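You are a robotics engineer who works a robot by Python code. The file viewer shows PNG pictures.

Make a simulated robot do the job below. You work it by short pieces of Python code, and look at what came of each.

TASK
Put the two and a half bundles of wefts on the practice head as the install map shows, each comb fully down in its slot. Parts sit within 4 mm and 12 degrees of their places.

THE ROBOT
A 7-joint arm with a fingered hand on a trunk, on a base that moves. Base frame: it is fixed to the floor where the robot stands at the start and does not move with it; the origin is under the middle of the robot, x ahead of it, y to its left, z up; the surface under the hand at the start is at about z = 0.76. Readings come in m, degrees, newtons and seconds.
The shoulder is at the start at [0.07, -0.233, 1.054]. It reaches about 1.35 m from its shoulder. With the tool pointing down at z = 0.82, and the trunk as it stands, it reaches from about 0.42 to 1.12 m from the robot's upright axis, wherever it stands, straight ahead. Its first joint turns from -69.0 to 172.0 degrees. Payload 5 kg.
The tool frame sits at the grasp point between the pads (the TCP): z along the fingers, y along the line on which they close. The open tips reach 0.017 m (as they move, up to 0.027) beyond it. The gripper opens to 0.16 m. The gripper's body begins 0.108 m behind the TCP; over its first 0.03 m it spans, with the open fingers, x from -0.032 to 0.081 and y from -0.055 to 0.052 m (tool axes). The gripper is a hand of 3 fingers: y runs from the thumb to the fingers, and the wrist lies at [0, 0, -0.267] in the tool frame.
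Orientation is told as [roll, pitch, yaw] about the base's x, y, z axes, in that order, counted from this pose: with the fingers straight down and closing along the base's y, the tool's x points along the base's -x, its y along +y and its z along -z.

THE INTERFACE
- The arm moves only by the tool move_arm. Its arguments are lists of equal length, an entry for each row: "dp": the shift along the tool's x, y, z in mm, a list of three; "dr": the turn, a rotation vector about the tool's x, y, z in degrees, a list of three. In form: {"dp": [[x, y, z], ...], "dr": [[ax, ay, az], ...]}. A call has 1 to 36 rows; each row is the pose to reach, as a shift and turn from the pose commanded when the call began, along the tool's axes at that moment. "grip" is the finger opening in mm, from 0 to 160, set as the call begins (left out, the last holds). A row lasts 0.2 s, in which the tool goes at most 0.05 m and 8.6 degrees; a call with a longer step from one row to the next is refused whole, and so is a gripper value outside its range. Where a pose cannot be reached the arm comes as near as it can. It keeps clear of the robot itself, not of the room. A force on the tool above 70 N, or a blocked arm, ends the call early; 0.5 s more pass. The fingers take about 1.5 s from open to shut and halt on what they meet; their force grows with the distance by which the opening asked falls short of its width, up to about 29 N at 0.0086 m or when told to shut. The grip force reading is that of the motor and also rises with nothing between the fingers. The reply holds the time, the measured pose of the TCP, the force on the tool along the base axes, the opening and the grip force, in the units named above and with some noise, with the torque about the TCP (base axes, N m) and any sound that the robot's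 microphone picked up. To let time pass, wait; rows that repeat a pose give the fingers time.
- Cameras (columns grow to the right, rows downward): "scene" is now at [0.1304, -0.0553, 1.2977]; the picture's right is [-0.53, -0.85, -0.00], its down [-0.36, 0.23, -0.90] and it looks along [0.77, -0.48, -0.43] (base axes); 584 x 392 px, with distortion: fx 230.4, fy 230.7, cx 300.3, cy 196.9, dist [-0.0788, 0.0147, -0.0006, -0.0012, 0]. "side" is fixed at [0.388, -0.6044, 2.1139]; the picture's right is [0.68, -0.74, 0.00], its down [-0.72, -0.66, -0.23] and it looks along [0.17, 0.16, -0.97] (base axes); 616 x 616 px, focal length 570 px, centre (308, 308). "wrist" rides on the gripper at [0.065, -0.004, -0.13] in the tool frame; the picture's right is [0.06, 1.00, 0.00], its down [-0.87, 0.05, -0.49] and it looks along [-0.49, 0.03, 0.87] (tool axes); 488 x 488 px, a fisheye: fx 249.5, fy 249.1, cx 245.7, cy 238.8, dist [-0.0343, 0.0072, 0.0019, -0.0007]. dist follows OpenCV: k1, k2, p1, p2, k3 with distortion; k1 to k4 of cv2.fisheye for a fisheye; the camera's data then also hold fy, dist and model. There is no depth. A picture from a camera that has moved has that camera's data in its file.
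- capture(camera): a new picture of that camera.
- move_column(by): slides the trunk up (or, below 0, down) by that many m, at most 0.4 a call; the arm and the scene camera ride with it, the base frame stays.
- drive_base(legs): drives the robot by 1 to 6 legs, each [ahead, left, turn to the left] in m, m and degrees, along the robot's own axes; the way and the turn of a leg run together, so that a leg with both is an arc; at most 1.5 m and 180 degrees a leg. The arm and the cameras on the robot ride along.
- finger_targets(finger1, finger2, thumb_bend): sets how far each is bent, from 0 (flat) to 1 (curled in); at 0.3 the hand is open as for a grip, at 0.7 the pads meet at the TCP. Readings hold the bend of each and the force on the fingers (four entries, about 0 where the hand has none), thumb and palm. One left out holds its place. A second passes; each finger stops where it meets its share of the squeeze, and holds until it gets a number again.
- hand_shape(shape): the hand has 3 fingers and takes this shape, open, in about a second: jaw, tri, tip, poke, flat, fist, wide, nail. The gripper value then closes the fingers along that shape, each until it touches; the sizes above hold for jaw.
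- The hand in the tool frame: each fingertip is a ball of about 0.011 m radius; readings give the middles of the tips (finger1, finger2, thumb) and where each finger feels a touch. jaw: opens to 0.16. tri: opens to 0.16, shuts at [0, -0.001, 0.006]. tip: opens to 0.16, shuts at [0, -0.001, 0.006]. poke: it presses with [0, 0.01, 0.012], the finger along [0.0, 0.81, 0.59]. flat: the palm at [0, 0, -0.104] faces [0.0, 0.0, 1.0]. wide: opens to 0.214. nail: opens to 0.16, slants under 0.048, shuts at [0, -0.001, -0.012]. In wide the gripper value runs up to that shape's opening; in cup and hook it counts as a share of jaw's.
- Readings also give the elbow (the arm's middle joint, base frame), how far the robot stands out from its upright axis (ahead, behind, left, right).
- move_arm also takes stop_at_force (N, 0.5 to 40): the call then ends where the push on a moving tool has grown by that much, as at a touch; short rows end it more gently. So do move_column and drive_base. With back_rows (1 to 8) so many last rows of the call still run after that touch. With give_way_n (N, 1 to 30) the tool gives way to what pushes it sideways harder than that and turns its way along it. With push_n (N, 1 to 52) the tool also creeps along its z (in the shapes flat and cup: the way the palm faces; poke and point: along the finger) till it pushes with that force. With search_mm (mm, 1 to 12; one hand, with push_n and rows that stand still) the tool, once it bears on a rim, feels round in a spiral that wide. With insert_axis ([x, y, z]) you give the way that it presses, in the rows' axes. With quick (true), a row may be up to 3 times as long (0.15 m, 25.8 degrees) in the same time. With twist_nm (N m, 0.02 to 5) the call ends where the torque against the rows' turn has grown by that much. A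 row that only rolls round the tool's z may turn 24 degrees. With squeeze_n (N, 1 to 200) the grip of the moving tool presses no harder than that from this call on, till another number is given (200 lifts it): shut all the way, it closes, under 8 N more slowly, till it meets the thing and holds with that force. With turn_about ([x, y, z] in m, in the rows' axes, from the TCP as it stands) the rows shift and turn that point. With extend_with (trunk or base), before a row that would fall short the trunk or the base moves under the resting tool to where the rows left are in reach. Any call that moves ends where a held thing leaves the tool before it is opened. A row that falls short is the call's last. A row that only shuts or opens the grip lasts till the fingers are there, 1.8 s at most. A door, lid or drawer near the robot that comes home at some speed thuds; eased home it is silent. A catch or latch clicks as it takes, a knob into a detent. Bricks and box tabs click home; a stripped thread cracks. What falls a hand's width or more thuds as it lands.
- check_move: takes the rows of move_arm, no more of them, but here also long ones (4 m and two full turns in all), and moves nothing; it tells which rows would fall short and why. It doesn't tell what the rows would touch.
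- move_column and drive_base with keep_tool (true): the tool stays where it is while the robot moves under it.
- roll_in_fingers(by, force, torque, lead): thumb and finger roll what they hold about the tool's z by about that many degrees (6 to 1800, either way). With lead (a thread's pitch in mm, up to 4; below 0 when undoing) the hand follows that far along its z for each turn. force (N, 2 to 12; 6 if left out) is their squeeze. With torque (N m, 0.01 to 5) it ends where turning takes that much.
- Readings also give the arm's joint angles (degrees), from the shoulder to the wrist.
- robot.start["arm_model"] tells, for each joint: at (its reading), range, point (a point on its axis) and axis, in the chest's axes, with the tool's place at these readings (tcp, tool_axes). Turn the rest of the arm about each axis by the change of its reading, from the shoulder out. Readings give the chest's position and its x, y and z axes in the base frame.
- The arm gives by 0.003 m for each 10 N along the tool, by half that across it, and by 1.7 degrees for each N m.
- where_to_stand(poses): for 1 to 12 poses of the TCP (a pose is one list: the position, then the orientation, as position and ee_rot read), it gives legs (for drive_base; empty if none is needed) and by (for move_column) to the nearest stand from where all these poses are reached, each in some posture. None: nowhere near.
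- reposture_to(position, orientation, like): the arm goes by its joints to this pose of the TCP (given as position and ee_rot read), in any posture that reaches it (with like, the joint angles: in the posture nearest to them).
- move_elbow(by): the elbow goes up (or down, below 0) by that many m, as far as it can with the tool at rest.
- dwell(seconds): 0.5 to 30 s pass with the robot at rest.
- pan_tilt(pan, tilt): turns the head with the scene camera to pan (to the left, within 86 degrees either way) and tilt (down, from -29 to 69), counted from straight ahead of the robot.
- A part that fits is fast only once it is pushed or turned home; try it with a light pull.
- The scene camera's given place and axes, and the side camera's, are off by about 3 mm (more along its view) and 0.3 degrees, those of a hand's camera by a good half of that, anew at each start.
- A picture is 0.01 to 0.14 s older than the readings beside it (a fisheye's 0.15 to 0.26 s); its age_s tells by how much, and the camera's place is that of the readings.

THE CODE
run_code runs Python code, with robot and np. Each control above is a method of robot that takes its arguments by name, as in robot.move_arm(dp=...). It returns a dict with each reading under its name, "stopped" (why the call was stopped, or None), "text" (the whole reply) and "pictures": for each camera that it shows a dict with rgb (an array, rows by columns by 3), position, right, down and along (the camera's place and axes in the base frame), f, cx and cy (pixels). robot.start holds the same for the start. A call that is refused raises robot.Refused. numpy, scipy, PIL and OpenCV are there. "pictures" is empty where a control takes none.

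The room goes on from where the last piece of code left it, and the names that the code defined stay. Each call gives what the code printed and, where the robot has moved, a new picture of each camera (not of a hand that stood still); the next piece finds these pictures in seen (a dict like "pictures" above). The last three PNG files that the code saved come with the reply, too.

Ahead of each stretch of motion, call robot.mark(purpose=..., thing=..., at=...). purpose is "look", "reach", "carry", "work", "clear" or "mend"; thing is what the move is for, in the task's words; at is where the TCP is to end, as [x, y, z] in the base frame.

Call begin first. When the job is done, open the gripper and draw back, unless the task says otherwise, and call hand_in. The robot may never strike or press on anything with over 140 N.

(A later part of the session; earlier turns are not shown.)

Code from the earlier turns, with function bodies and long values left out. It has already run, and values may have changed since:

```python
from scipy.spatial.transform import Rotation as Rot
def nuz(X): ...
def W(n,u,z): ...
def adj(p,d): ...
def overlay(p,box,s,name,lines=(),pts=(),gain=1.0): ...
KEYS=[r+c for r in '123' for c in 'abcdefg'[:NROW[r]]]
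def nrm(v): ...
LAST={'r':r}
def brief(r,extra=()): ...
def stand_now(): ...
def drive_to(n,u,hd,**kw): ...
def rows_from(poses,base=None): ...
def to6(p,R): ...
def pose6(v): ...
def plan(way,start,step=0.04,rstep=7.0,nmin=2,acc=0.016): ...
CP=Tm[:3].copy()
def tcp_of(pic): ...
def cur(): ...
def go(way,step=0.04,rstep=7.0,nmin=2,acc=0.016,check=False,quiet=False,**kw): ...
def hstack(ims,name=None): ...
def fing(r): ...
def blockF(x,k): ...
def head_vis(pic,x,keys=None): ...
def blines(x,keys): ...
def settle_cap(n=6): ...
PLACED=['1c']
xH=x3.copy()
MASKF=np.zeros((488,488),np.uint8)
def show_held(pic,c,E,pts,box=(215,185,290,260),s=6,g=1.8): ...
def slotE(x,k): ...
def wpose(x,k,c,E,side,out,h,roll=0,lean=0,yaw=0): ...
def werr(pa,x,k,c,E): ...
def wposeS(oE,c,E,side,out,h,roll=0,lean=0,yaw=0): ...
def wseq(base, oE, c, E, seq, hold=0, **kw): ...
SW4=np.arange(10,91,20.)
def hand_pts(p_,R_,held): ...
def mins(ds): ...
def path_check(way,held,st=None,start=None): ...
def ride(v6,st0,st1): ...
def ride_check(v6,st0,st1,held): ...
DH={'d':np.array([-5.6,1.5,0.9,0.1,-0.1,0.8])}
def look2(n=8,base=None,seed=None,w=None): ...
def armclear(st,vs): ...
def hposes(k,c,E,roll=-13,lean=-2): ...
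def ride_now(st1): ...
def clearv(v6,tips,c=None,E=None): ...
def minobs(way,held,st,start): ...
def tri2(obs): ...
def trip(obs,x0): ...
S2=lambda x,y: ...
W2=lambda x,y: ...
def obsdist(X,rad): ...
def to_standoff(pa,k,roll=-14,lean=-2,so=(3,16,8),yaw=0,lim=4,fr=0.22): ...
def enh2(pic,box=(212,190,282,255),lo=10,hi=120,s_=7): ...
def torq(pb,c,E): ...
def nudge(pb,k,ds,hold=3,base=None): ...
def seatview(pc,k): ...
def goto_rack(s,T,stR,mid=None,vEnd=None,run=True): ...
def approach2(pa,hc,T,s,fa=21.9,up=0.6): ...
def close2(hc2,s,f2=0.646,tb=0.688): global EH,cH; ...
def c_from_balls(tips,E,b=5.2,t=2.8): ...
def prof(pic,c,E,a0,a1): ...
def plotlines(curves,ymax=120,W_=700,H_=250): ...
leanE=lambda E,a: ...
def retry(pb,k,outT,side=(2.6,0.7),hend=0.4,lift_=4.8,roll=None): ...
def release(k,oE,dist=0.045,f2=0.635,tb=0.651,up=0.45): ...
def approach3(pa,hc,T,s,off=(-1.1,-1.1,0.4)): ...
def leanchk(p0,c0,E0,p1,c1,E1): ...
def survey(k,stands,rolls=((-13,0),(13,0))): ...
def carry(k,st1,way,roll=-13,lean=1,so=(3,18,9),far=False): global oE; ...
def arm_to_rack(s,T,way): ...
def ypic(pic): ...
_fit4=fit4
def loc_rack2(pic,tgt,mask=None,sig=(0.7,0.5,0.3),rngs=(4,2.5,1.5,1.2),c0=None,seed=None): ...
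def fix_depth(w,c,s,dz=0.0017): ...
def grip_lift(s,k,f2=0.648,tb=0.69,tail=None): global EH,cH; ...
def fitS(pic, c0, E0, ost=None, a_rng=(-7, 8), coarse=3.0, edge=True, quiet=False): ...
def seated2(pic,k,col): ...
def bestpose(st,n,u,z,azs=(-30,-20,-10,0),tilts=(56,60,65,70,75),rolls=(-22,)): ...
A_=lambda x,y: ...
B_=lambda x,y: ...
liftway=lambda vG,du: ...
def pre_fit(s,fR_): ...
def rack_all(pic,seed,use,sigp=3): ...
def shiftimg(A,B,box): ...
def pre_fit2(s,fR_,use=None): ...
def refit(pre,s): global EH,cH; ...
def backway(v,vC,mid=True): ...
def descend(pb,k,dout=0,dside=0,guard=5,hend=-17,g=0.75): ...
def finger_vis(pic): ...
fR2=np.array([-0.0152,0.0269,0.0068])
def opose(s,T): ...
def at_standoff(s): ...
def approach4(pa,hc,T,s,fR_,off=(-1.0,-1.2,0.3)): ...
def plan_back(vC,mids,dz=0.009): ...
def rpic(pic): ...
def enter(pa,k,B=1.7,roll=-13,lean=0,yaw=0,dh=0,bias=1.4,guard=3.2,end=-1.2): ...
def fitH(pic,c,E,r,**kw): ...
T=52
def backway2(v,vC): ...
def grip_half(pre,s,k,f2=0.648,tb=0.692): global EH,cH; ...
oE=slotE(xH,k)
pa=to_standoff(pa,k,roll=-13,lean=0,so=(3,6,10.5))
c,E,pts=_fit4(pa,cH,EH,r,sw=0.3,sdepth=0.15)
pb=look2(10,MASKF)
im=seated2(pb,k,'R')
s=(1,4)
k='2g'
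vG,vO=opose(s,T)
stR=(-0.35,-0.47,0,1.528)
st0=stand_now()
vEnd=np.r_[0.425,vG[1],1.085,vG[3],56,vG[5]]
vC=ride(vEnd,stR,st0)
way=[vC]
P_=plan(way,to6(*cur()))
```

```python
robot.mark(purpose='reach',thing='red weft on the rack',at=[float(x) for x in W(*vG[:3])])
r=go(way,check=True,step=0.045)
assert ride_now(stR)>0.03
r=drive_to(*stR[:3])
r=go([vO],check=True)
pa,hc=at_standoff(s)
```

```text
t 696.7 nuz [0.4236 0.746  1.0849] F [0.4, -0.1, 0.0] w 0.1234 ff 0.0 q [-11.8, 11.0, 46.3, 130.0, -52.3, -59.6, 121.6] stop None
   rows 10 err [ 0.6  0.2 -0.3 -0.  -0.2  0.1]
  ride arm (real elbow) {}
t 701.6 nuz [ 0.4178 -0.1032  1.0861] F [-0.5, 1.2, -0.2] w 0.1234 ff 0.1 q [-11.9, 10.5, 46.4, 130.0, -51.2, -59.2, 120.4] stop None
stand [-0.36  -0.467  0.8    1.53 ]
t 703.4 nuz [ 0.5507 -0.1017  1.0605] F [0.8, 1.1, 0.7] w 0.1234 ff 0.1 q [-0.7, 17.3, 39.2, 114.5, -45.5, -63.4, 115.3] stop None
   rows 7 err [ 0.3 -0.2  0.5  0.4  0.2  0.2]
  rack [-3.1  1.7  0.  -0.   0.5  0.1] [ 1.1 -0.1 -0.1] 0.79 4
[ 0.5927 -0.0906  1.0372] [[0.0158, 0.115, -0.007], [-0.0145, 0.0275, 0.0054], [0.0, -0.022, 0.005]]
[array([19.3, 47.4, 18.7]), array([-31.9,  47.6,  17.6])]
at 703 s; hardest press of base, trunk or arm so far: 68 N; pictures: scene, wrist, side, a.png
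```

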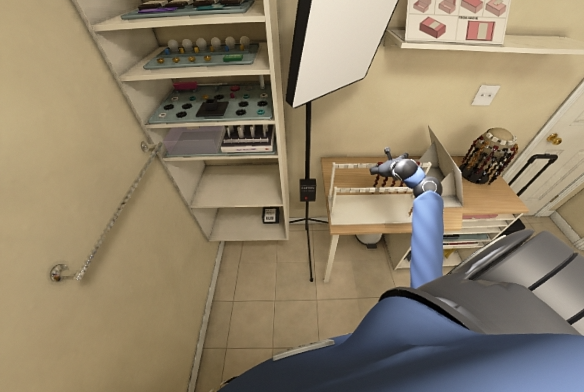

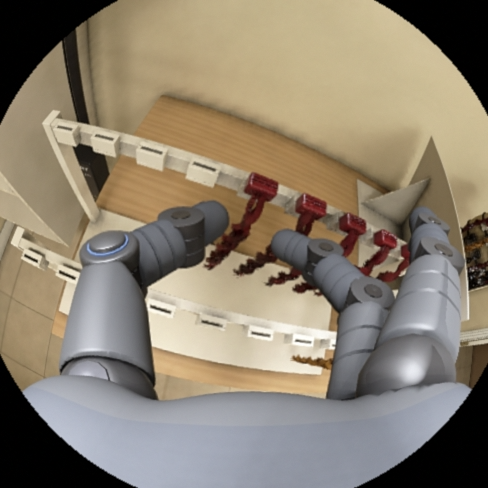

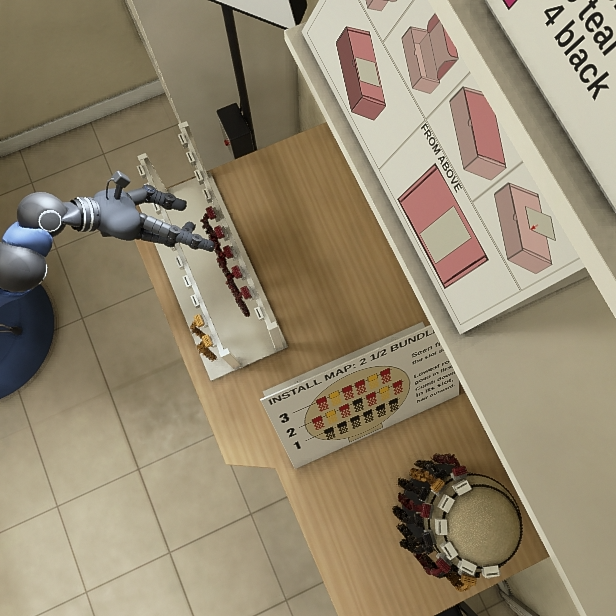

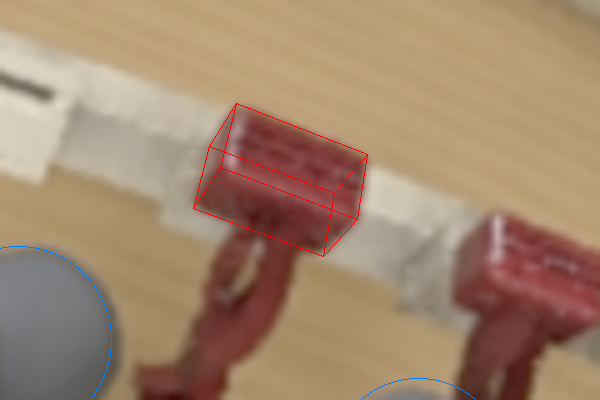

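```python
pre=approach4(pa,hc,T,s,fR2,off=(-1.4,-2.0,0.5))
cH,EH=pre[1]+nrm(pre[1]-CP)*0.001,pre[2]
survey(k,[(-0.1,1.0,0),(-0.2,1.0,0),(-0.1,0.9,0),(-0.2,0.9,0),(0.0,1.0,0),(-0.1,1.1,0),(-0.3,1.0,0),(0.05,0.9,0)],rolls=((-13,0),(10,0)))
```

```text
t 704.9 nuz [ 0.5934 -0.0984  1.0438] F [-3.7, 2.8, 1.7] w 0.1234 ff 2.1 q [0.9, 19.8, 34.9, 108.7, -36.4, -61.9, 110.0] stop None
  ff [0.1, 5.1, 0.0, 0.1, 0.0, 0.0]
  held [-0.0044  0.0058  0.0086] d [-0.7  1.7 -1. ] [-1.4  0. ] sd 1.0 62 balls [array([22.3,  6.1,  3.4]), array([-28.9,   4.7,   3. ])]
[-5.2  1.3 -1.1 -0.2  0.2  0.4] 0.91 [45, 26, 12]
  depth corrections [-0.4 -1.3]
  held [-0.004   0.0057  0.0079] d [-0.  0. -0.] [-1.1  0. ] sd 1.04 63 balls [array([22.6,  5.6,  2.7]), array([-28.6,   4.4,   2.2])]
  balls [array([22.6,  5.6,  2.7]), array([-28.6,   4.4,   2.2])]
-13 0 [  0.786   0.761   1.05   68.969  53.922 -35.676]  70.6 head |  16.8 3f   |  12.4 3f   ||  54.1 head |   4.2 2g   |   7.3 2g  
   (-0.1, 1.0, 0)  -2 wall161 |   9 wall167 |  22 wall175 |  36 shelf166
   (-0.2, 1.0, 0)   3 wall173 |  12 wall176 |  22 shelf171 |  35 shelf162
   (-0.1, 0.9, 0)  -9 wall168 |   4 wall171 |  18 shelf172 |  33 shelf164
   (-0.2, 0.9, 0)  -3 wall173 |   6 wall178 |  18 shelf169 |  31 shelf160
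   (0.0, 1.0, 0)  -6 wall152 |   8 wall159 |  22 wall165 |  33 shelf171
   (-0.1, 1.1, 0)   6 wall161 |  15 wall165 |  26 wall172 |  39 shelf167
   (-0.3, 1.0, 0)  11 wall179 |  15 wall179 |  21 shelf165 |  30 shelf156
   (0.05, 0.9, 0) -15 wall165 |   1 wall161 |  18 wall168 |  24 shelf171
10 0 [ 0.797  0.762  1.053 86.639 51.744 -6.826]  64.7 head |  17.7 2g   |  11.2 3f   ||  54.1 head |   4.2 2g   |   7.3 2g  
   (-0.1, 1.0, 0)  -7 wall127 |   5 wall135 |  18 wall144 |  34 wall147
   (-0.2, 1.0, 0)  -2 wall137 |   6 wall141 |  17 wall147 |  31 wall147
   (-0.1, 0.9, 0) -14 wall139 |   0 wall138 |  14 wall147 |  30 wall147
   (-0.2, 0.9, 0)  -9 wall139 |   1 wall143 |  13 wall147 |  27 shelf144
   (0.0, 1.0, 0) -11 wall124 |   4 wall128 |  19 wall136 |  31 wall145
   (-0.1, 1.1, 0)   0 wall127 |  10 wall132 |  23 wall141 |  34 wall147
   (-0.3, 1.0, 0)   5 wall147 |   7 wall147 |  12 wall147 |  19 shelf138
   (0.05, 0.9, 0) -19 wall137 |  -2 wall130 |  15 wall139 |  30 wall146
at 705 s; hardest press of base, trunk or arm so far: 68 N; pictures: scene, wrist, side, a.png
```

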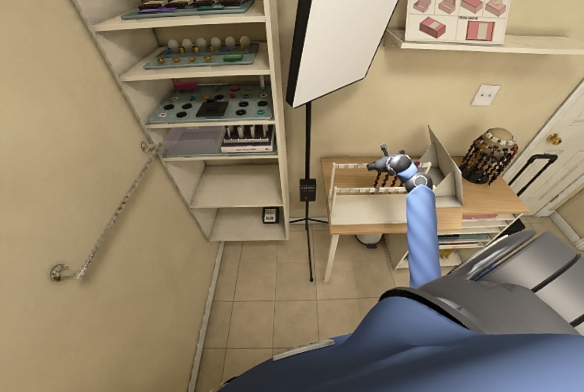

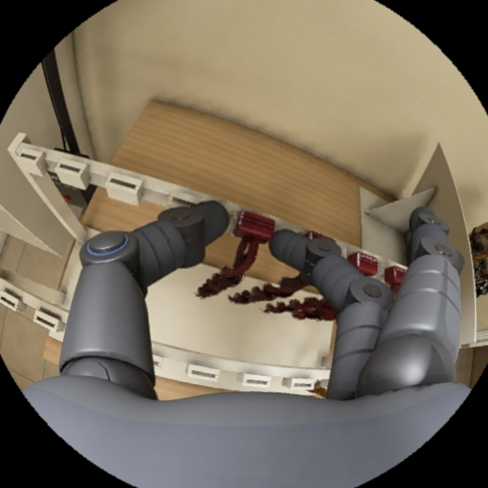

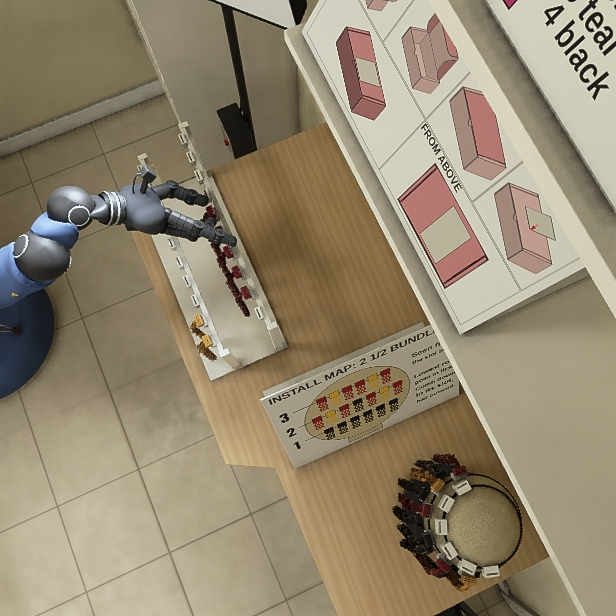

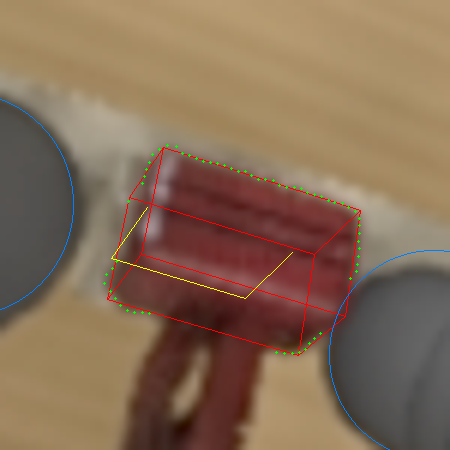

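```python
print(SW4)
print([ (k_, round(blockF(xH,k_)[1],1)) for k_ in KEYS])
print(LAST['r']['stands out'], LAST['r']['elbow'], nuz(np.array(LAST['r']['elbow'])))
```

```text
[10. 30. 50. 70. 90.]
[('1a', np.float64(-82.1)), ('1b', np.float64(-52.1)), ('1c', np.float64(-22.1)), ('1d', np.float64(7.9)), ('1e', np.float64(37.9)), ('1f', np.float64(67.9)), ('2a', np.float64(-97.3)), ('2b', np.float64(-67.2)), ('2c', np.float64(-37.2)), ('2d', np.float64(-7.1)), ('2e', np.float64(23.0)), ('2f', np.float64(53.0)), ('2g', np.float64(83.1)), ('3a', np.float64(-87.0)), ('3b', np.float64(-55.0)), ('3c', np.float64(-23.1)), ('3d', np.float64(8.9)), ('3e', np.float64(40.9)), ('3f', np.float64(72.8))]
[0.754, 0.28, 0.28, 0.842] [-0.035, 0.1276, 1.0114] [-0.0824 -0.1035  1.0114]
at 705 s; hardest press of base, trunk or arm so far: 68 N; pictures: none, as the robot has not moved
```

```python
sc=robot.capture(camera='scene')['pictures']['scene']
import cv2
def scene_ray(px,st):
    K=np.array([[230.4,0,300.3],[0,230.7,196.9],[0,0,1]]); d=cv2.undistortPoints(np.array([[px]],float),K,np.array([-0.0788,0.0147,-0.0006,-0.0012,0]))[0,0]
    v=np.array(sc['right'])*d[0]+np.array(sc['down'])*d[1]+np.array(sc['along']); s0=stand_now(); Rz=Rot.from_euler('z',st[2]-s0[2],degrees=True).as_matrix()
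    o=W(st[0],st[1],0)+Rz@(np.array(sc['position'])-W(s0[0],s0[1],0)); v=Rz@v
    return nuz(o-v*o[2]/v[2]).round(2)
for nm,px in [('door R bottom',(470,216)),('door L bottom',(385,218)),('wall floor',(505,228)),('far jamb',(545,242)),('case front L',(368,257)),('case front R',(400,256))]:
    print(nm,scene_ray(px,(-0.348,0.366,-0.7)))
```

```text
door R bottom [1.01 2.07 0.  ]
door L bottom [1.03 1.21 0.  ]
wall floor [0.85 2.36 0.  ]
far jamb [0.67 2.66 0.  ]
case front L [0.64 0.95 0.  ]
case front R [0.64 1.23 0.  ]
at 705 s; hardest press of base, trunk or arm so far: 68 N; pictures: none, as the robot has not moved
```

```python
st1=(-0.27,1.01,0,1.528); st0=stand_now()
vC=np.array([0.42,-0.03,1.18,-5,58,-23]); v=to6(*cur())+[0,0,0.009,0,0,0]; way=backway2(v,vC)
path_check(way,True,start=v); ride_check(vC,st0,st1,True)
v1=ride(vC,st0,st1); vS=wpose(xH,k,cH,EH,3,12,12,-13,0); vM=wpose(xH,k,cH,EH,-25,110,40,-12,0,-8); print(v1.round(3),vM.round(3),vS.round(3))
path_check([vM,vS],True,st1,v1); print(minobs([vM,vS],True,st1,v1))
```

```text
hand {'rackF': -4, 'rackB': -12} arm [{}, {}, {}] margin [-2. 13. 13. 12.  1.] best 13.0
  ride hand {'rackF': 29} arm {} ends [  0.504   1.458   1.18   -5.8    58.    -23.   ]
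[  0.504   1.458   1.18   -5.8    58.    -23.   ] [  0.747   0.863   1.089  61.905  54.486 -34.189] [  0.787   0.771   1.061  68.969  53.922 -35.676]
  hand {'head': -3, 'case': 55} arm [{}, {}, {}] margin [-5. 12. 13. 12.  2.] best 13.0
{'head': [692, 678, 655, 624, 594, 559, 522, 485, 448, 412, 375, 338, 301, 264, 228, 191, 155, 119, 82, 46, 19, 3, -3]}
at 705 s; hardest press of base, trunk or arm so far: 68 N; pictures: none, as the robot has not moved
```

```python
pre=(pre[0],pre[1]+nrm(pre[1]-CP)*0.001,pre[2],pre[3])
r=grip_half(pre,s,k)
r=go(backway2(to6(*cur()),vC),check=True,step=0.045,acc=0.013); fing(r)
w=refit(pre,s)
```

```text
{'finger forces': [0.0, 13.4, 0.0, 0.0, 8.6, 0.0], 'fingertips': [[0.0158, 0.115, -0.007], [-0.0153, 0.0251, 0.0073], [0.0001, -0.0141, 0.0047]]}
  F nuz [-2.8  0.5  1.8] mean [-3.8  0.   2.6] [0.1, 0.63, 0.69]
t 707.2 nuz [ 0.5937 -0.0975  1.0537] F [-0.2, 0.1, -0.3] w 0.1145 ff 8.8 q [1.7, 19.5, 35.7, 109.1, -38.4, -62.5, 110.7] stop None
    {'finger forces': [0.0, 8.6, 0.0, 0.0, 8.5, 0.0], 'fingertips': [[0.0158, 0.115, -0.007], [-0.0153, 0.0251, 0.0073], [0.0007, -0.0141, 0.0033]]}
  F nuz [-0.2 -0.  -0.3]
t 710.3 nuz [ 0.4192 -0.0319  1.1806] F [0.5, 0.1, 0.1] w 0.1144 ff 8.1 q [-14.9, 27.6, 52.7, 132.6, -71.0, -55.0, 149.1] stop None
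   rows 11 err [-0.8 -3.2  1.2 -0.3  0.  -0.1]
    {'finger forces': [0.0, 8.4, 0.1, 0.0, 8.4, 0.0], 'fingertips': [[0.0158, 0.115, -0.007], [-0.0158, 0.0259, 0.0077], [0.0007, -0.0141, 0.0033]]}
  held [-0.0061  0.0046  0.008 ] d [-0.6  1.7 -1. ] [ 3.4 -0. ] sd 1.0 36 balls [array([22.3,  3. ,  4. ]), array([-21. ,   4. ,   7.3])]
  held [-0.0061  0.0046  0.0081] d [-0.1 -0.  -0. ] [ 0.1 -0. ] sd 0.94 36 balls [array([22.4,  3. ,  4.1]), array([-20.9,   4.1,   7.2])]
at 711 s; hardest press of base, trunk or arm so far: 68 N; pictures: scene, wrist, side, a.png, b.png
```

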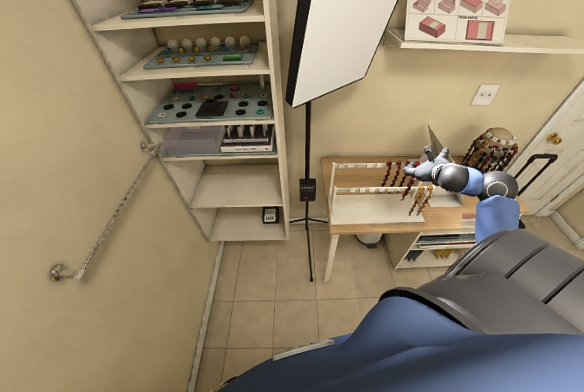

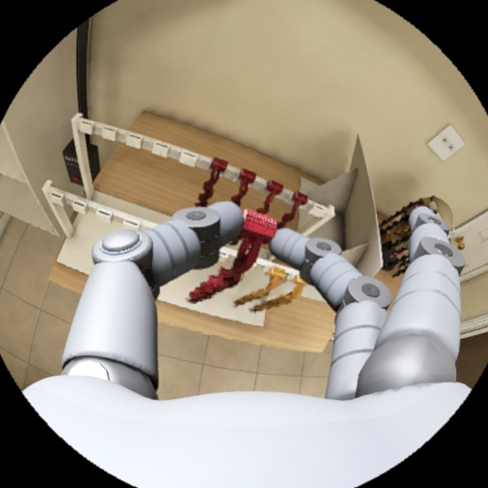

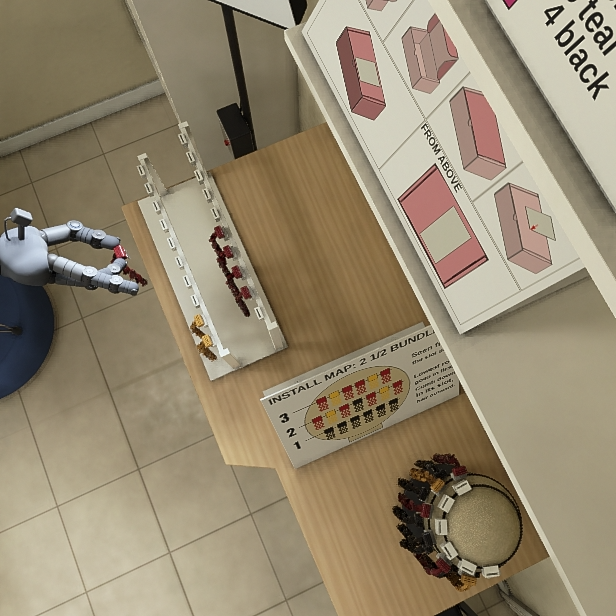

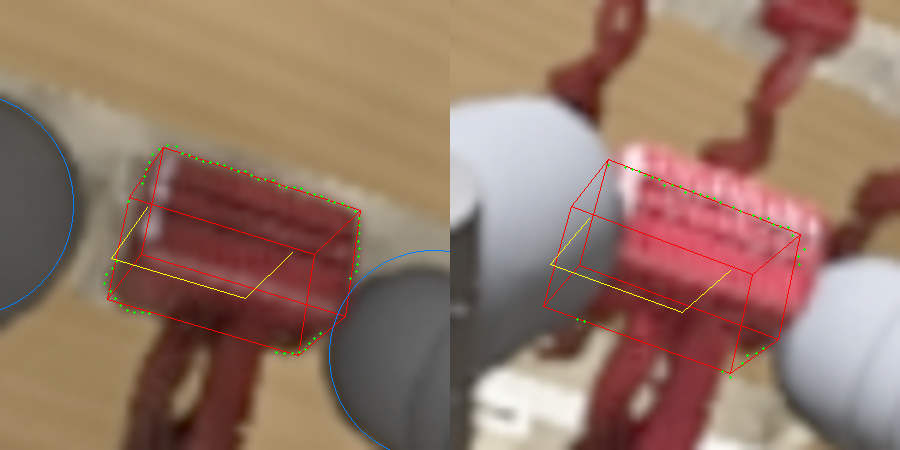

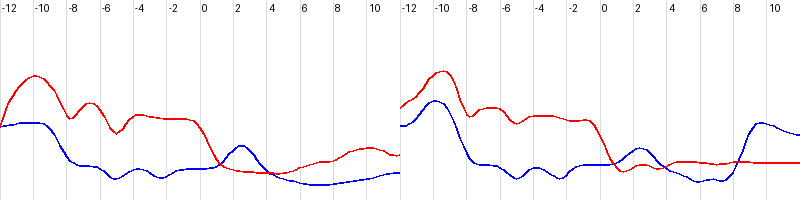

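```python
def refit2(pre,w=None):
    global cH,EH
    r=LAST['r']; w=w or settle_cap(10); wa,ca,Ea,im=pre
    c1=ca+Ea[0]*0.0015
    cs,Es=fitS(w,c1,Ea,coarse=1.8,edge=False)
    c,E,pts=_fit4(w,cs,Es,r,sw=0.2,sdepth=0.1); c,E,pts=_fit4(w,c,E,r,sw=0.2,sdepth=0.1,rngs=(2,1.2))
    hstack([im,show_held(w,c,E,pts,g=1.2)]).save('a.png'); leanchk(wa,ca,Ea,w,c,E).save('b.png'); cH,EH=c,E
    return w
oE=slotE(xH,k)
assert ride_now(st1)>0.03
r=drive_to(*st1[:3]); fing(r)
w=refit2(pre)
```

```text
ride arm (real elbow) {}
t 721.1 nuz [0.5036 1.4611 1.1804] F [0.1, 0.4, -0.1] w 0.1142 ff 8.4 q [-14.9, 27.7, 52.7, 132.6, -71.1, -54.9, 149.3] stop None
stand [-0.273  1.013  0.     1.53 ]
    {'finger forces': [0.1, 8.4, 0.1, 0.0, 8.4, 0.1], 'fingertips': [[0.0158, 0.115, -0.007], [-0.0158, 0.0259, 0.0077], [0.0007, -0.0141, 0.0033]]}
  stitch fit [-0.0051  0.0071  0.0088] [0.   0.15 3.5 ] contrast -29.2
  held [-0.0046  0.0072  0.009 ] d [-0.1 -0.4  0.2] [ 0.1 -0. ] sd 0.73 44 balls [array([20.4,  5. ,  2.8]), array([-23. ,   6.2,   6. ])]
  held [-0.0046  0.0072  0.0089] d [-0.  0.  0.] [-0. -0.] sd 0.73 44 balls [array([20.4,  5. ,  2.8]), array([-23. ,   6.1,   6. ])]
at 721 s; hardest press of base, trunk or arm so far: 68 N; pictures: scene, wrist, side, a.png, b.png
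```

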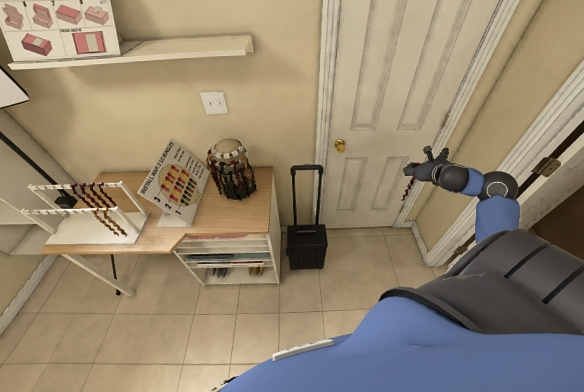

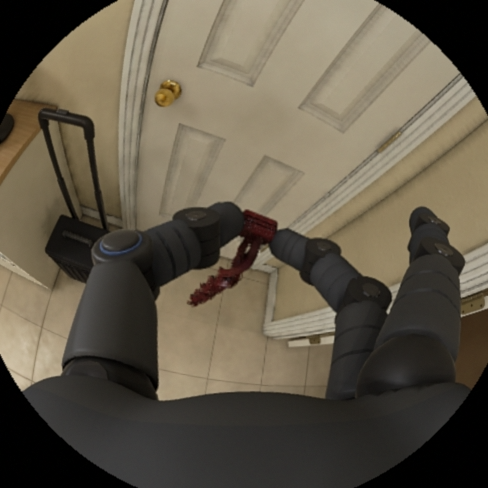

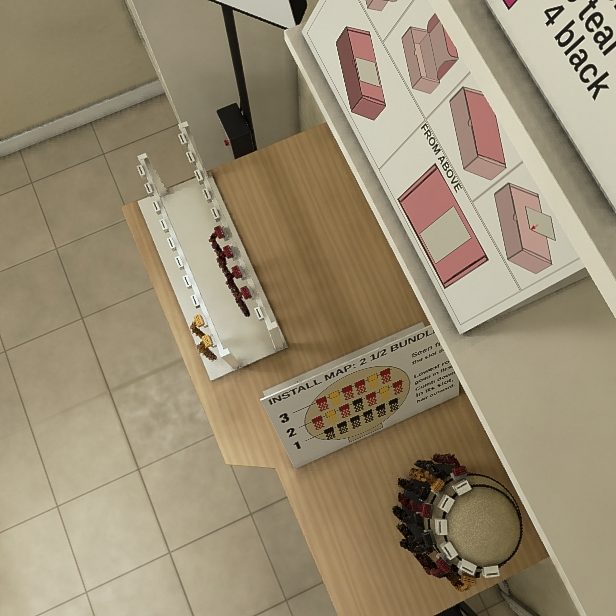

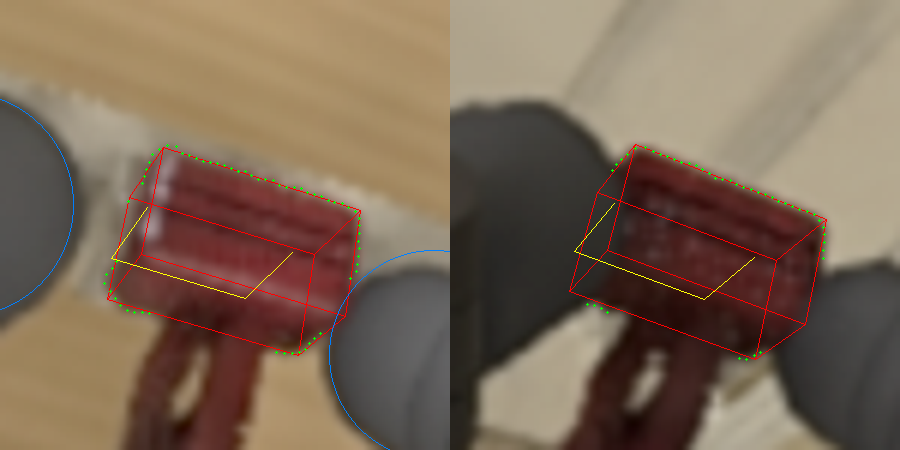

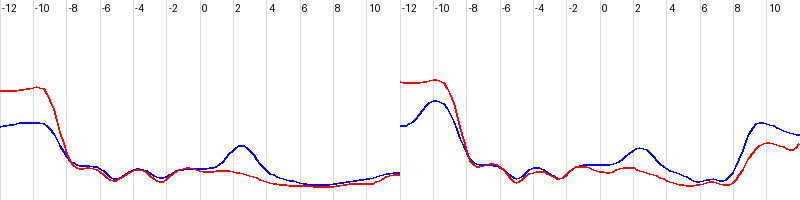

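```python
DH['d']=np.array([-3,-1,0,-0.1,-0.2,0.5]); pa=adj(w,DH['d'])
vS=wpose(xH,k,cH,EH,3,11,12.5,-13,0); vM=wpose(xH,k,cH,EH,-25,110,40,-12,0,-8)
P_=plan([vM,vS],to6(*tcp_of(pa)),0.045); print(min(clearv(v,LAST['r']['fingertips'],cH,EH) for v in P_), mins([obsdist(*hand_pts(*pose6(v),True)) for v in P_]),len(P_))
dp,dr=rows_from([pose6(v) for v in P_],tcp_of(pa)); c_=robot.check_move(dp=dp,dr=dr); print(c_['text'][:300])
assert 'would fall short' not in c_
r=robot.move_arm(dp=dp,dr=dr); LAST['r']=r; brief(r); fing(r)
pa=look2(); print(werr(pa,xH,k,cH,EH))
c,E,pts=_fit4(pa,cH,EH,r,sw=0.3,sdepth=0.15); print(werr(pa,xH,k,c,E))
hstack([show_held(pa,cH,EH,pts), overlay(pa,(170,110,320,260),3,None,blines(xH,head_vis(pa,xH)) ,gain=1.3)]).save('a.png')
```

```text
(np.float64(17.4), 'W:3f') {'head': -3, 'case': 55} 21
every row is in reach
fingertips at the last pose, as now bent (base frame): [[0.516, -1.047, 1.129], [0.453, -1.038, 1.058], [0.417, -1.018, 1.05]]
t 726.6 nuz [0.7947 0.7734 1.0589] F [0.3, 0.8, 0.4] w 0.1142 ff 7.9 q [43.2, 21.0, -12.9, 65.0, -64.2, -25.5, 83.1] stop None
    {'finger forces': [0.0, 8.3, 0.0, 0.0, 8.3, 0.0], 'fingertips': [[0.0158, 0.115, -0.007], [-0.0158, 0.0259, 0.0077], [0.0007, -0.0141, 0.0033]]}
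  head [ 1.1 -1.  -1.6  0.1 -0.5  0.7] step [ 4.1 -0.  -1.6] 0.69 42 43
[ 11.8  12.5  10.8 -13.3   0.4  -0.2]
  held [-0.0047  0.0073  0.0089] d [ 0.1  0.1 -0. ] [ 0.2 -0. ] sd 1.03 36 balls [array([20.3,  4.9,  2.9]), array([-23. ,   6.1,   6. ])]
[ 11.9  12.6  10.9 -13.2   0.5  -0.4]
at 727 s; hardest press of base, trunk or arm so far: 68 N; pictures: scene, wrist, side, a.png
```

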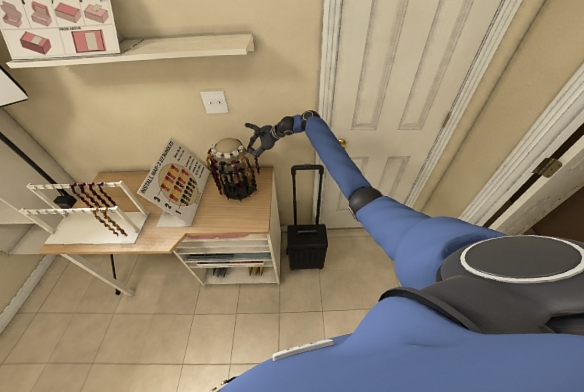

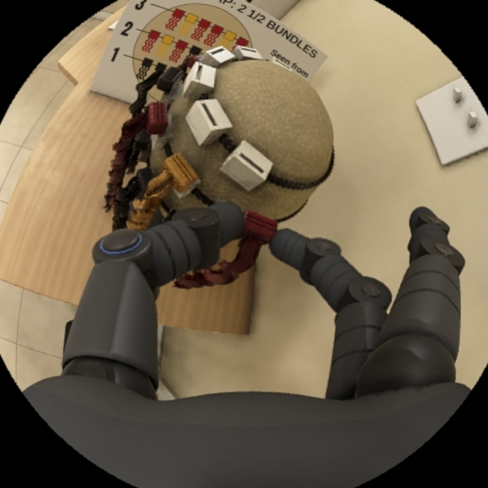

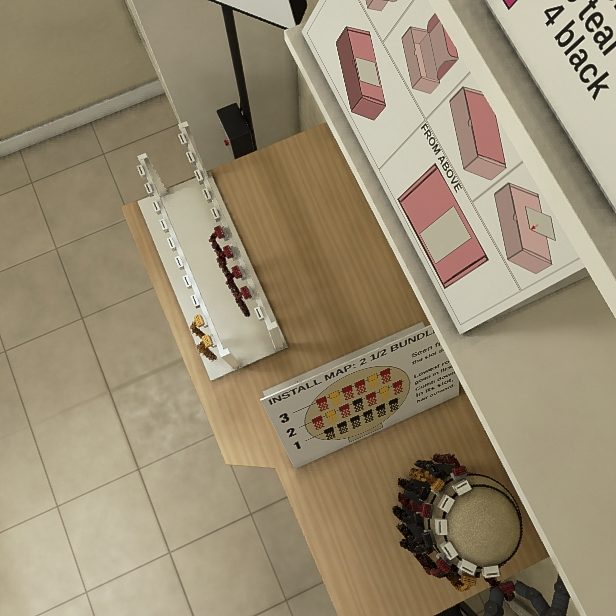

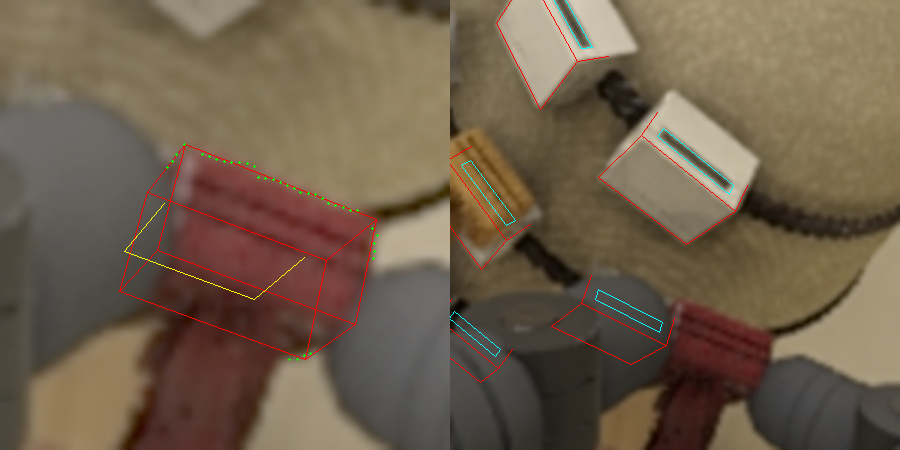

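```python
seq=[(9,10,10.8,-13,0,0),(5,6,10,-13,0,0),(3.0,3.2,8.5,-13,0,0)]
print(min(clearv(wposeS(oE,cH,EH,*a),LAST['r']['fingertips']) for a in seq))
r,base=wseq(tcp_of(pa),oE,cH,EH,seq)
pa=look2(); print(werr(pa,xH,k,cH,EH))
overlay(pa,(150,60,330,260),4,None,blines(xH,head_vis(pa,xH)) ,gain=1.3).save('a.png')
```

```text
(np.float64(14.3), 'T:h2f')
t 727.7 F [-0.49 -0.64  0.9 ]  ff 8.3 8.2 tips [[25.9, 7.7], [-14.1, 3.3]] None
  head [-1.  -1.9  0.2  0.2 -0.6  0.7] step [-2.1 -0.9  1.9] 0.49 34 35
[  2.3   3.5   8.1 -12.7   0.2   0.4]
at 728 s; hardest press of base, trunk or arm so far: 68 N; pictures: scene, wrist, side, a.png
```

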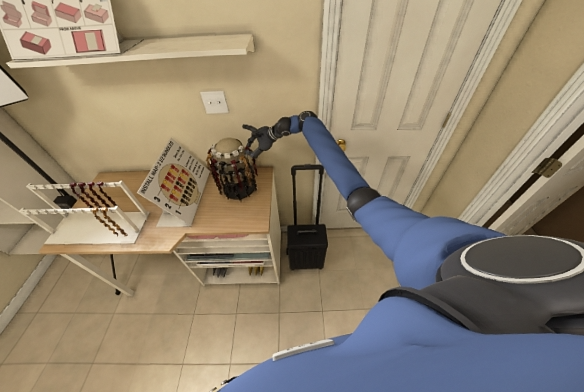

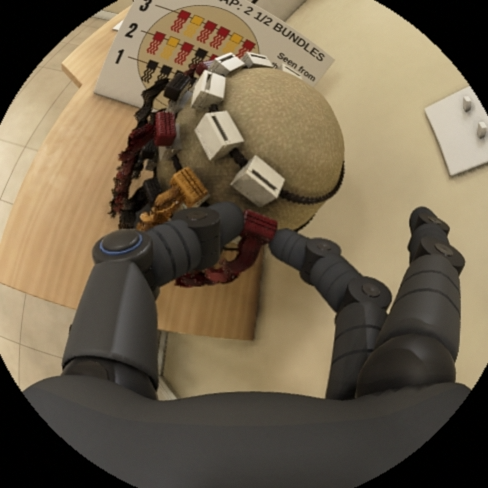

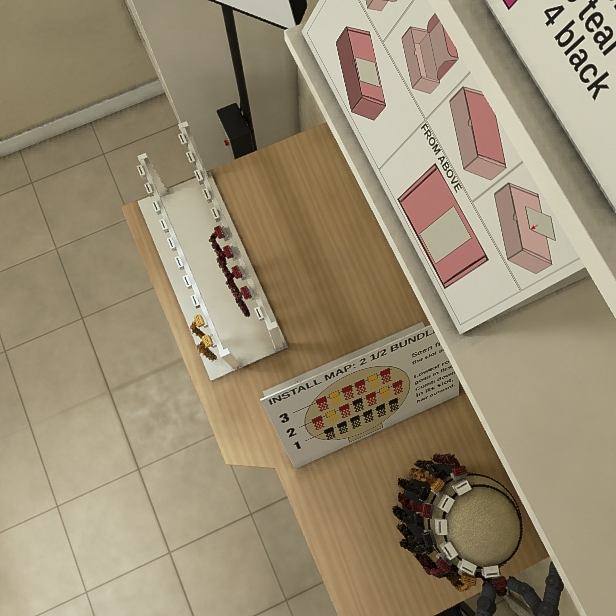

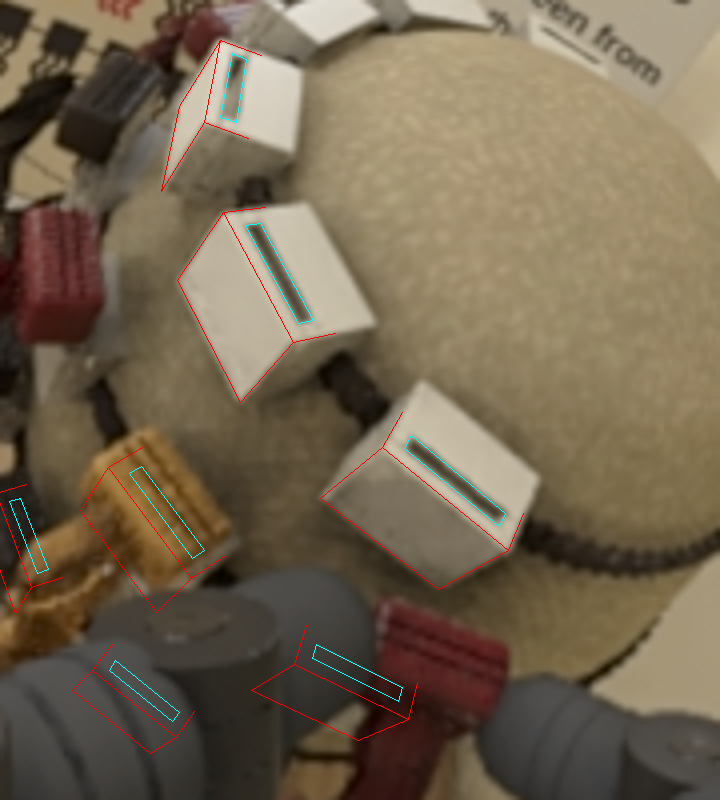

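```python
r,pb,c3,E3=enter(pa,k,B=1.6,roll=-13,lean=0,bias=1.4,dh=-0.3)
```

```text
clear (np.float64(6.8), 'T:h2f')
t 729.8 F [ 0.11 -0.13 -0.1 ] mean ff 8.3 8.3 tips [[25.9, 7.7], [-14.1, 3.3]] None
  head [-1.5 -1.7 -1.1  0.3 -0.5  0.8] step [-0.5  0.2 -1.3] 0.55 34 36
[  0.5   1.2  -0.5 -13.   -0.1   0.1]
  stitch fit [-0.0049  0.0071  0.0088] [0.   0.35 0.6 ] contrast -23.0
[  0.5   1.5  -0.6 -12.7   0.1  -0.4]
at 731 s; hardest press of base, trunk or arm so far: 68 N; pictures: scene, wrist, side, a.png
```

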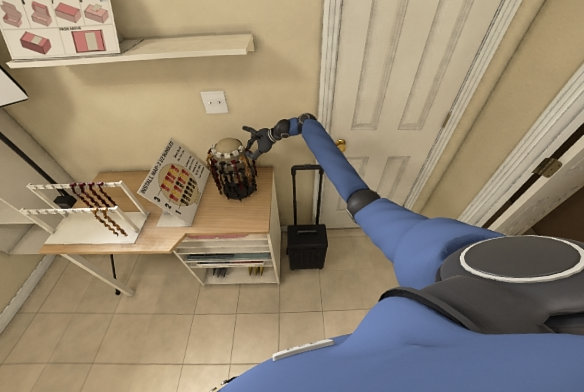

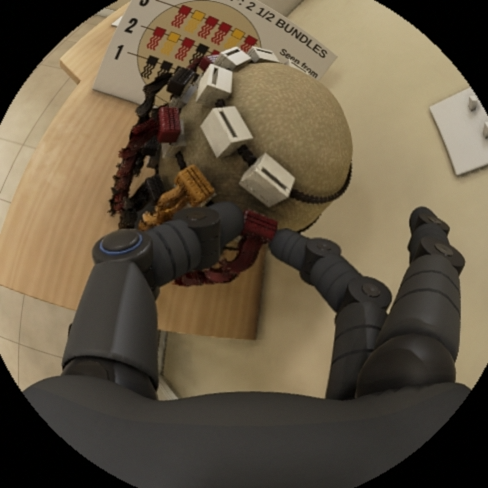

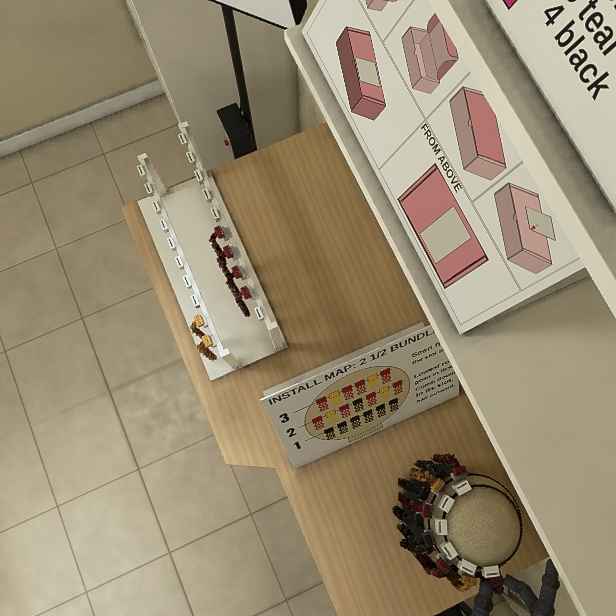

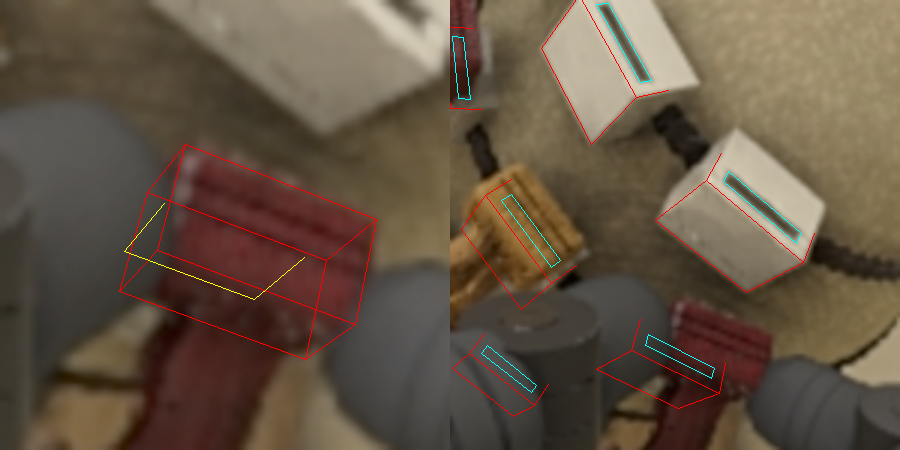

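```python
d_=obsdist(*hand_pts(*pose6(wposeS(oE,cH,EH,0.5,1.2,-15,0,-3)),False)); print({a:round(b,3) for a,b in d_.items()}); assert d_['wall']>0.03
r,base,pc=descend(pb,k,dout=0.2,dside=0,guard=5)
```

```text
{'rackF': 0.627, 'rackB': 0.59, 'map': 0.385, 'head': -0.011, 'wall': 0.066, 'shelf': 0.22, 'case': 0.165}
  final roll, lean -1.0 -2.8
  clear (np.float64(4.7), '2:2g')
t 733.1 F [ 0.31 -0.06  1.9 ]  ff 8.5 8.7 tips [[25.9, 7.7], [-12.5, 4.2]] stopped in row 10: the force on the tool changed by as much as was asked; the commanded pose now lies on the row's line, as far along as the tool got
  head [-0.1 -1.1 -2.1  0.4 -0.6  0.7] step [ 1.3  0.6 -1. ] 0.41 28 29
[ -0.2   1.5 -13.2  -1.2  -2.6  -0.1]
at 733 s; hardest press of base, trunk or arm so far: 68 N; pictures: scene, wrist, side, a.png
```

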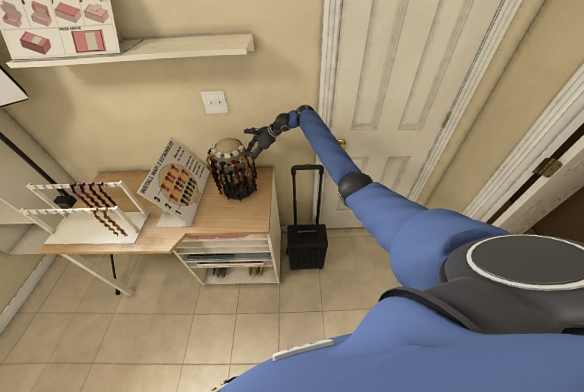

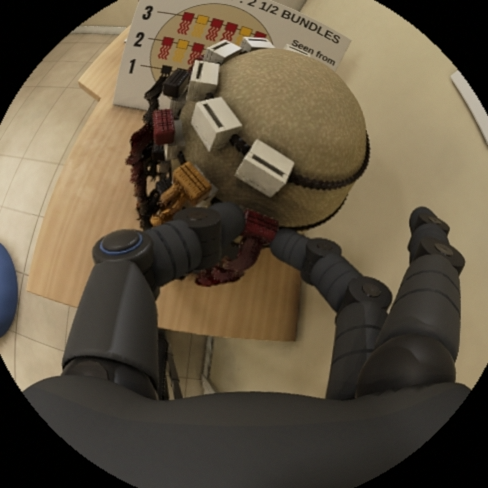

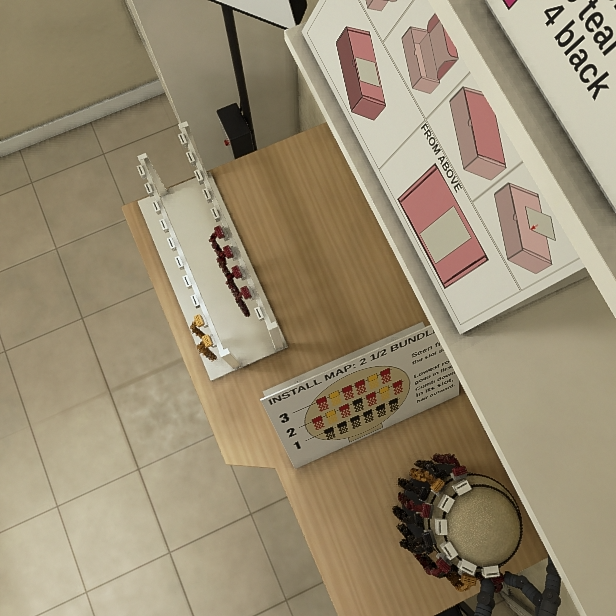

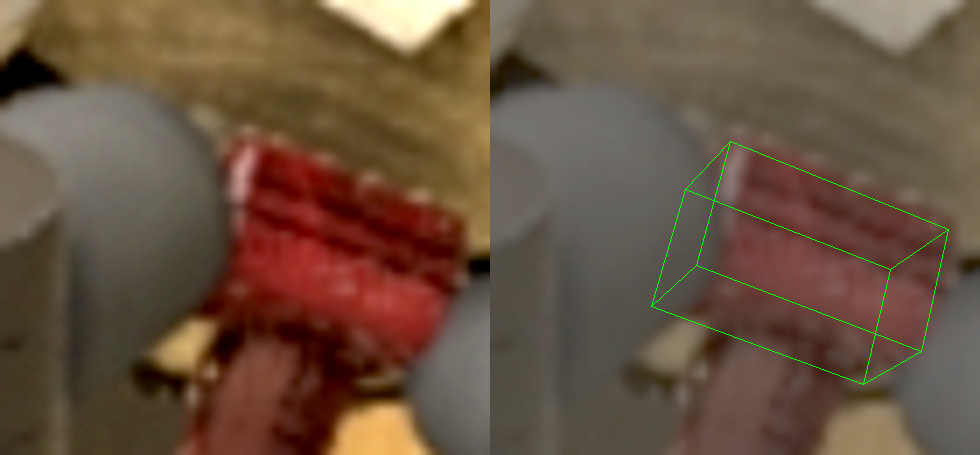

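```python
r=release(k,oE,f2=0.624,tb=0.659); PLACED.append(k)
pb=look2(10,MASKF); im=seated2(pb,k,'R'); hstack([im,overlay(pb,(200,140,330,240),4,None,[],gain=1.5)]).save('a.png')
s=(0,8); k='3b'; vG,vO=opose(s,T); print(vG.round(3),vO.round(3), to6(*cur()).round(3))
for s_ in [(0,8),(0,9)]:
    g_,o_=opose(s_,T); print(s_,{a:round(b*1e3) for a,b in obsdist(*hand_pts(*pose6(g_),False)).items()})
    for st in [(-0.35,-0.28),(-0.35,-0.2),(-0.33,-0.13),(-0.35,-0.05),(-0.35,-0.35)]: print('  ',st,armclear(st+(0,1.528),[o_,g_]))
```

```text
open [0.1, 0.1, 0.0, 0.1, 0.0, 0.1] [[-0.0151, 0.0263, 0.0065], [-0.0004, -0.0221, 0.004]]
t 735.8 nuz [0.7853 0.8011 1.0559] F [0.4, -0.5, -0.1] w 0.1234 ff 0.0 q [47.8, 21.5, -12.1, 58.0, -75.4, -25.6, 93.2] stop None
  head [ 0.1 -2.8 -1.   0.6 -0.8  0.8] step [ 0.3 -1.7  1.1] 0.37 40 42
  seat 2g [-1.4  1.5  2.6] 1.31 41
[  0.479   0.084   0.988  -3.743  51.686 -20.345] [  0.442   0.082   1.005  -3.743  51.686 -20.345] [  0.784   0.801   1.055  78.946  47.662 -22.947]
(0, 8) {'rackF': -14, 'rackB': 50, 'map': 100, 'head': 450, 'wall': 464, 'shelf': 485, 'case': 822}
   (-0.35, -0.28)   8 rackF204 |  20 rackF204 |  21 rackF204 |  21 rackF204
   (-0.35, -0.2)   6 rackF204 |  19 rackF204 |  19 rackF204 |  19 rackF204
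   (-0.33, -0.13)   7 rackF204 |  16 rackF204 |  16 rackF204 |  16 rackF204
   (-0.35, -0.05)  11 rackF204 |  19 rackF204 |  19 rackF204 |  19 rackF204
   (-0.35, -0.35)  11 rackF204 |  21 rackF204 |  24 rackF204 |  24 rackF204
(0, 9) {'rackF': -14, 'rackB': 69, 'map': 58, 'head': 412, 'wall': 464, 'shelf': 485, 'case': 779}
   (-0.35, -0.28)   9 rackF204 |  20 rackF204 |  23 rackF204 |  23 rackF204
   (-0.35, -0.2)   7 rackF204 |  20 rackF204 |  20 rackF204 |  20 rackF204
   (-0.33, -0.13)   5 rackF204 |  16 rackF204 |  16 rackF204 |  16 rackF204
   (-0.35, -0.05)   9 rackF204 |  18 rackF204 |  18 rackF204 |  18 rackF204
   (-0.35, -0.35)  13 rackF204 |  22 rackF204 |  27 rackF204 |  27 rackF204
at 736 s; hardest press of base, trunk or arm so far: 68 N; pictures: scene, wrist, side, a.png
```

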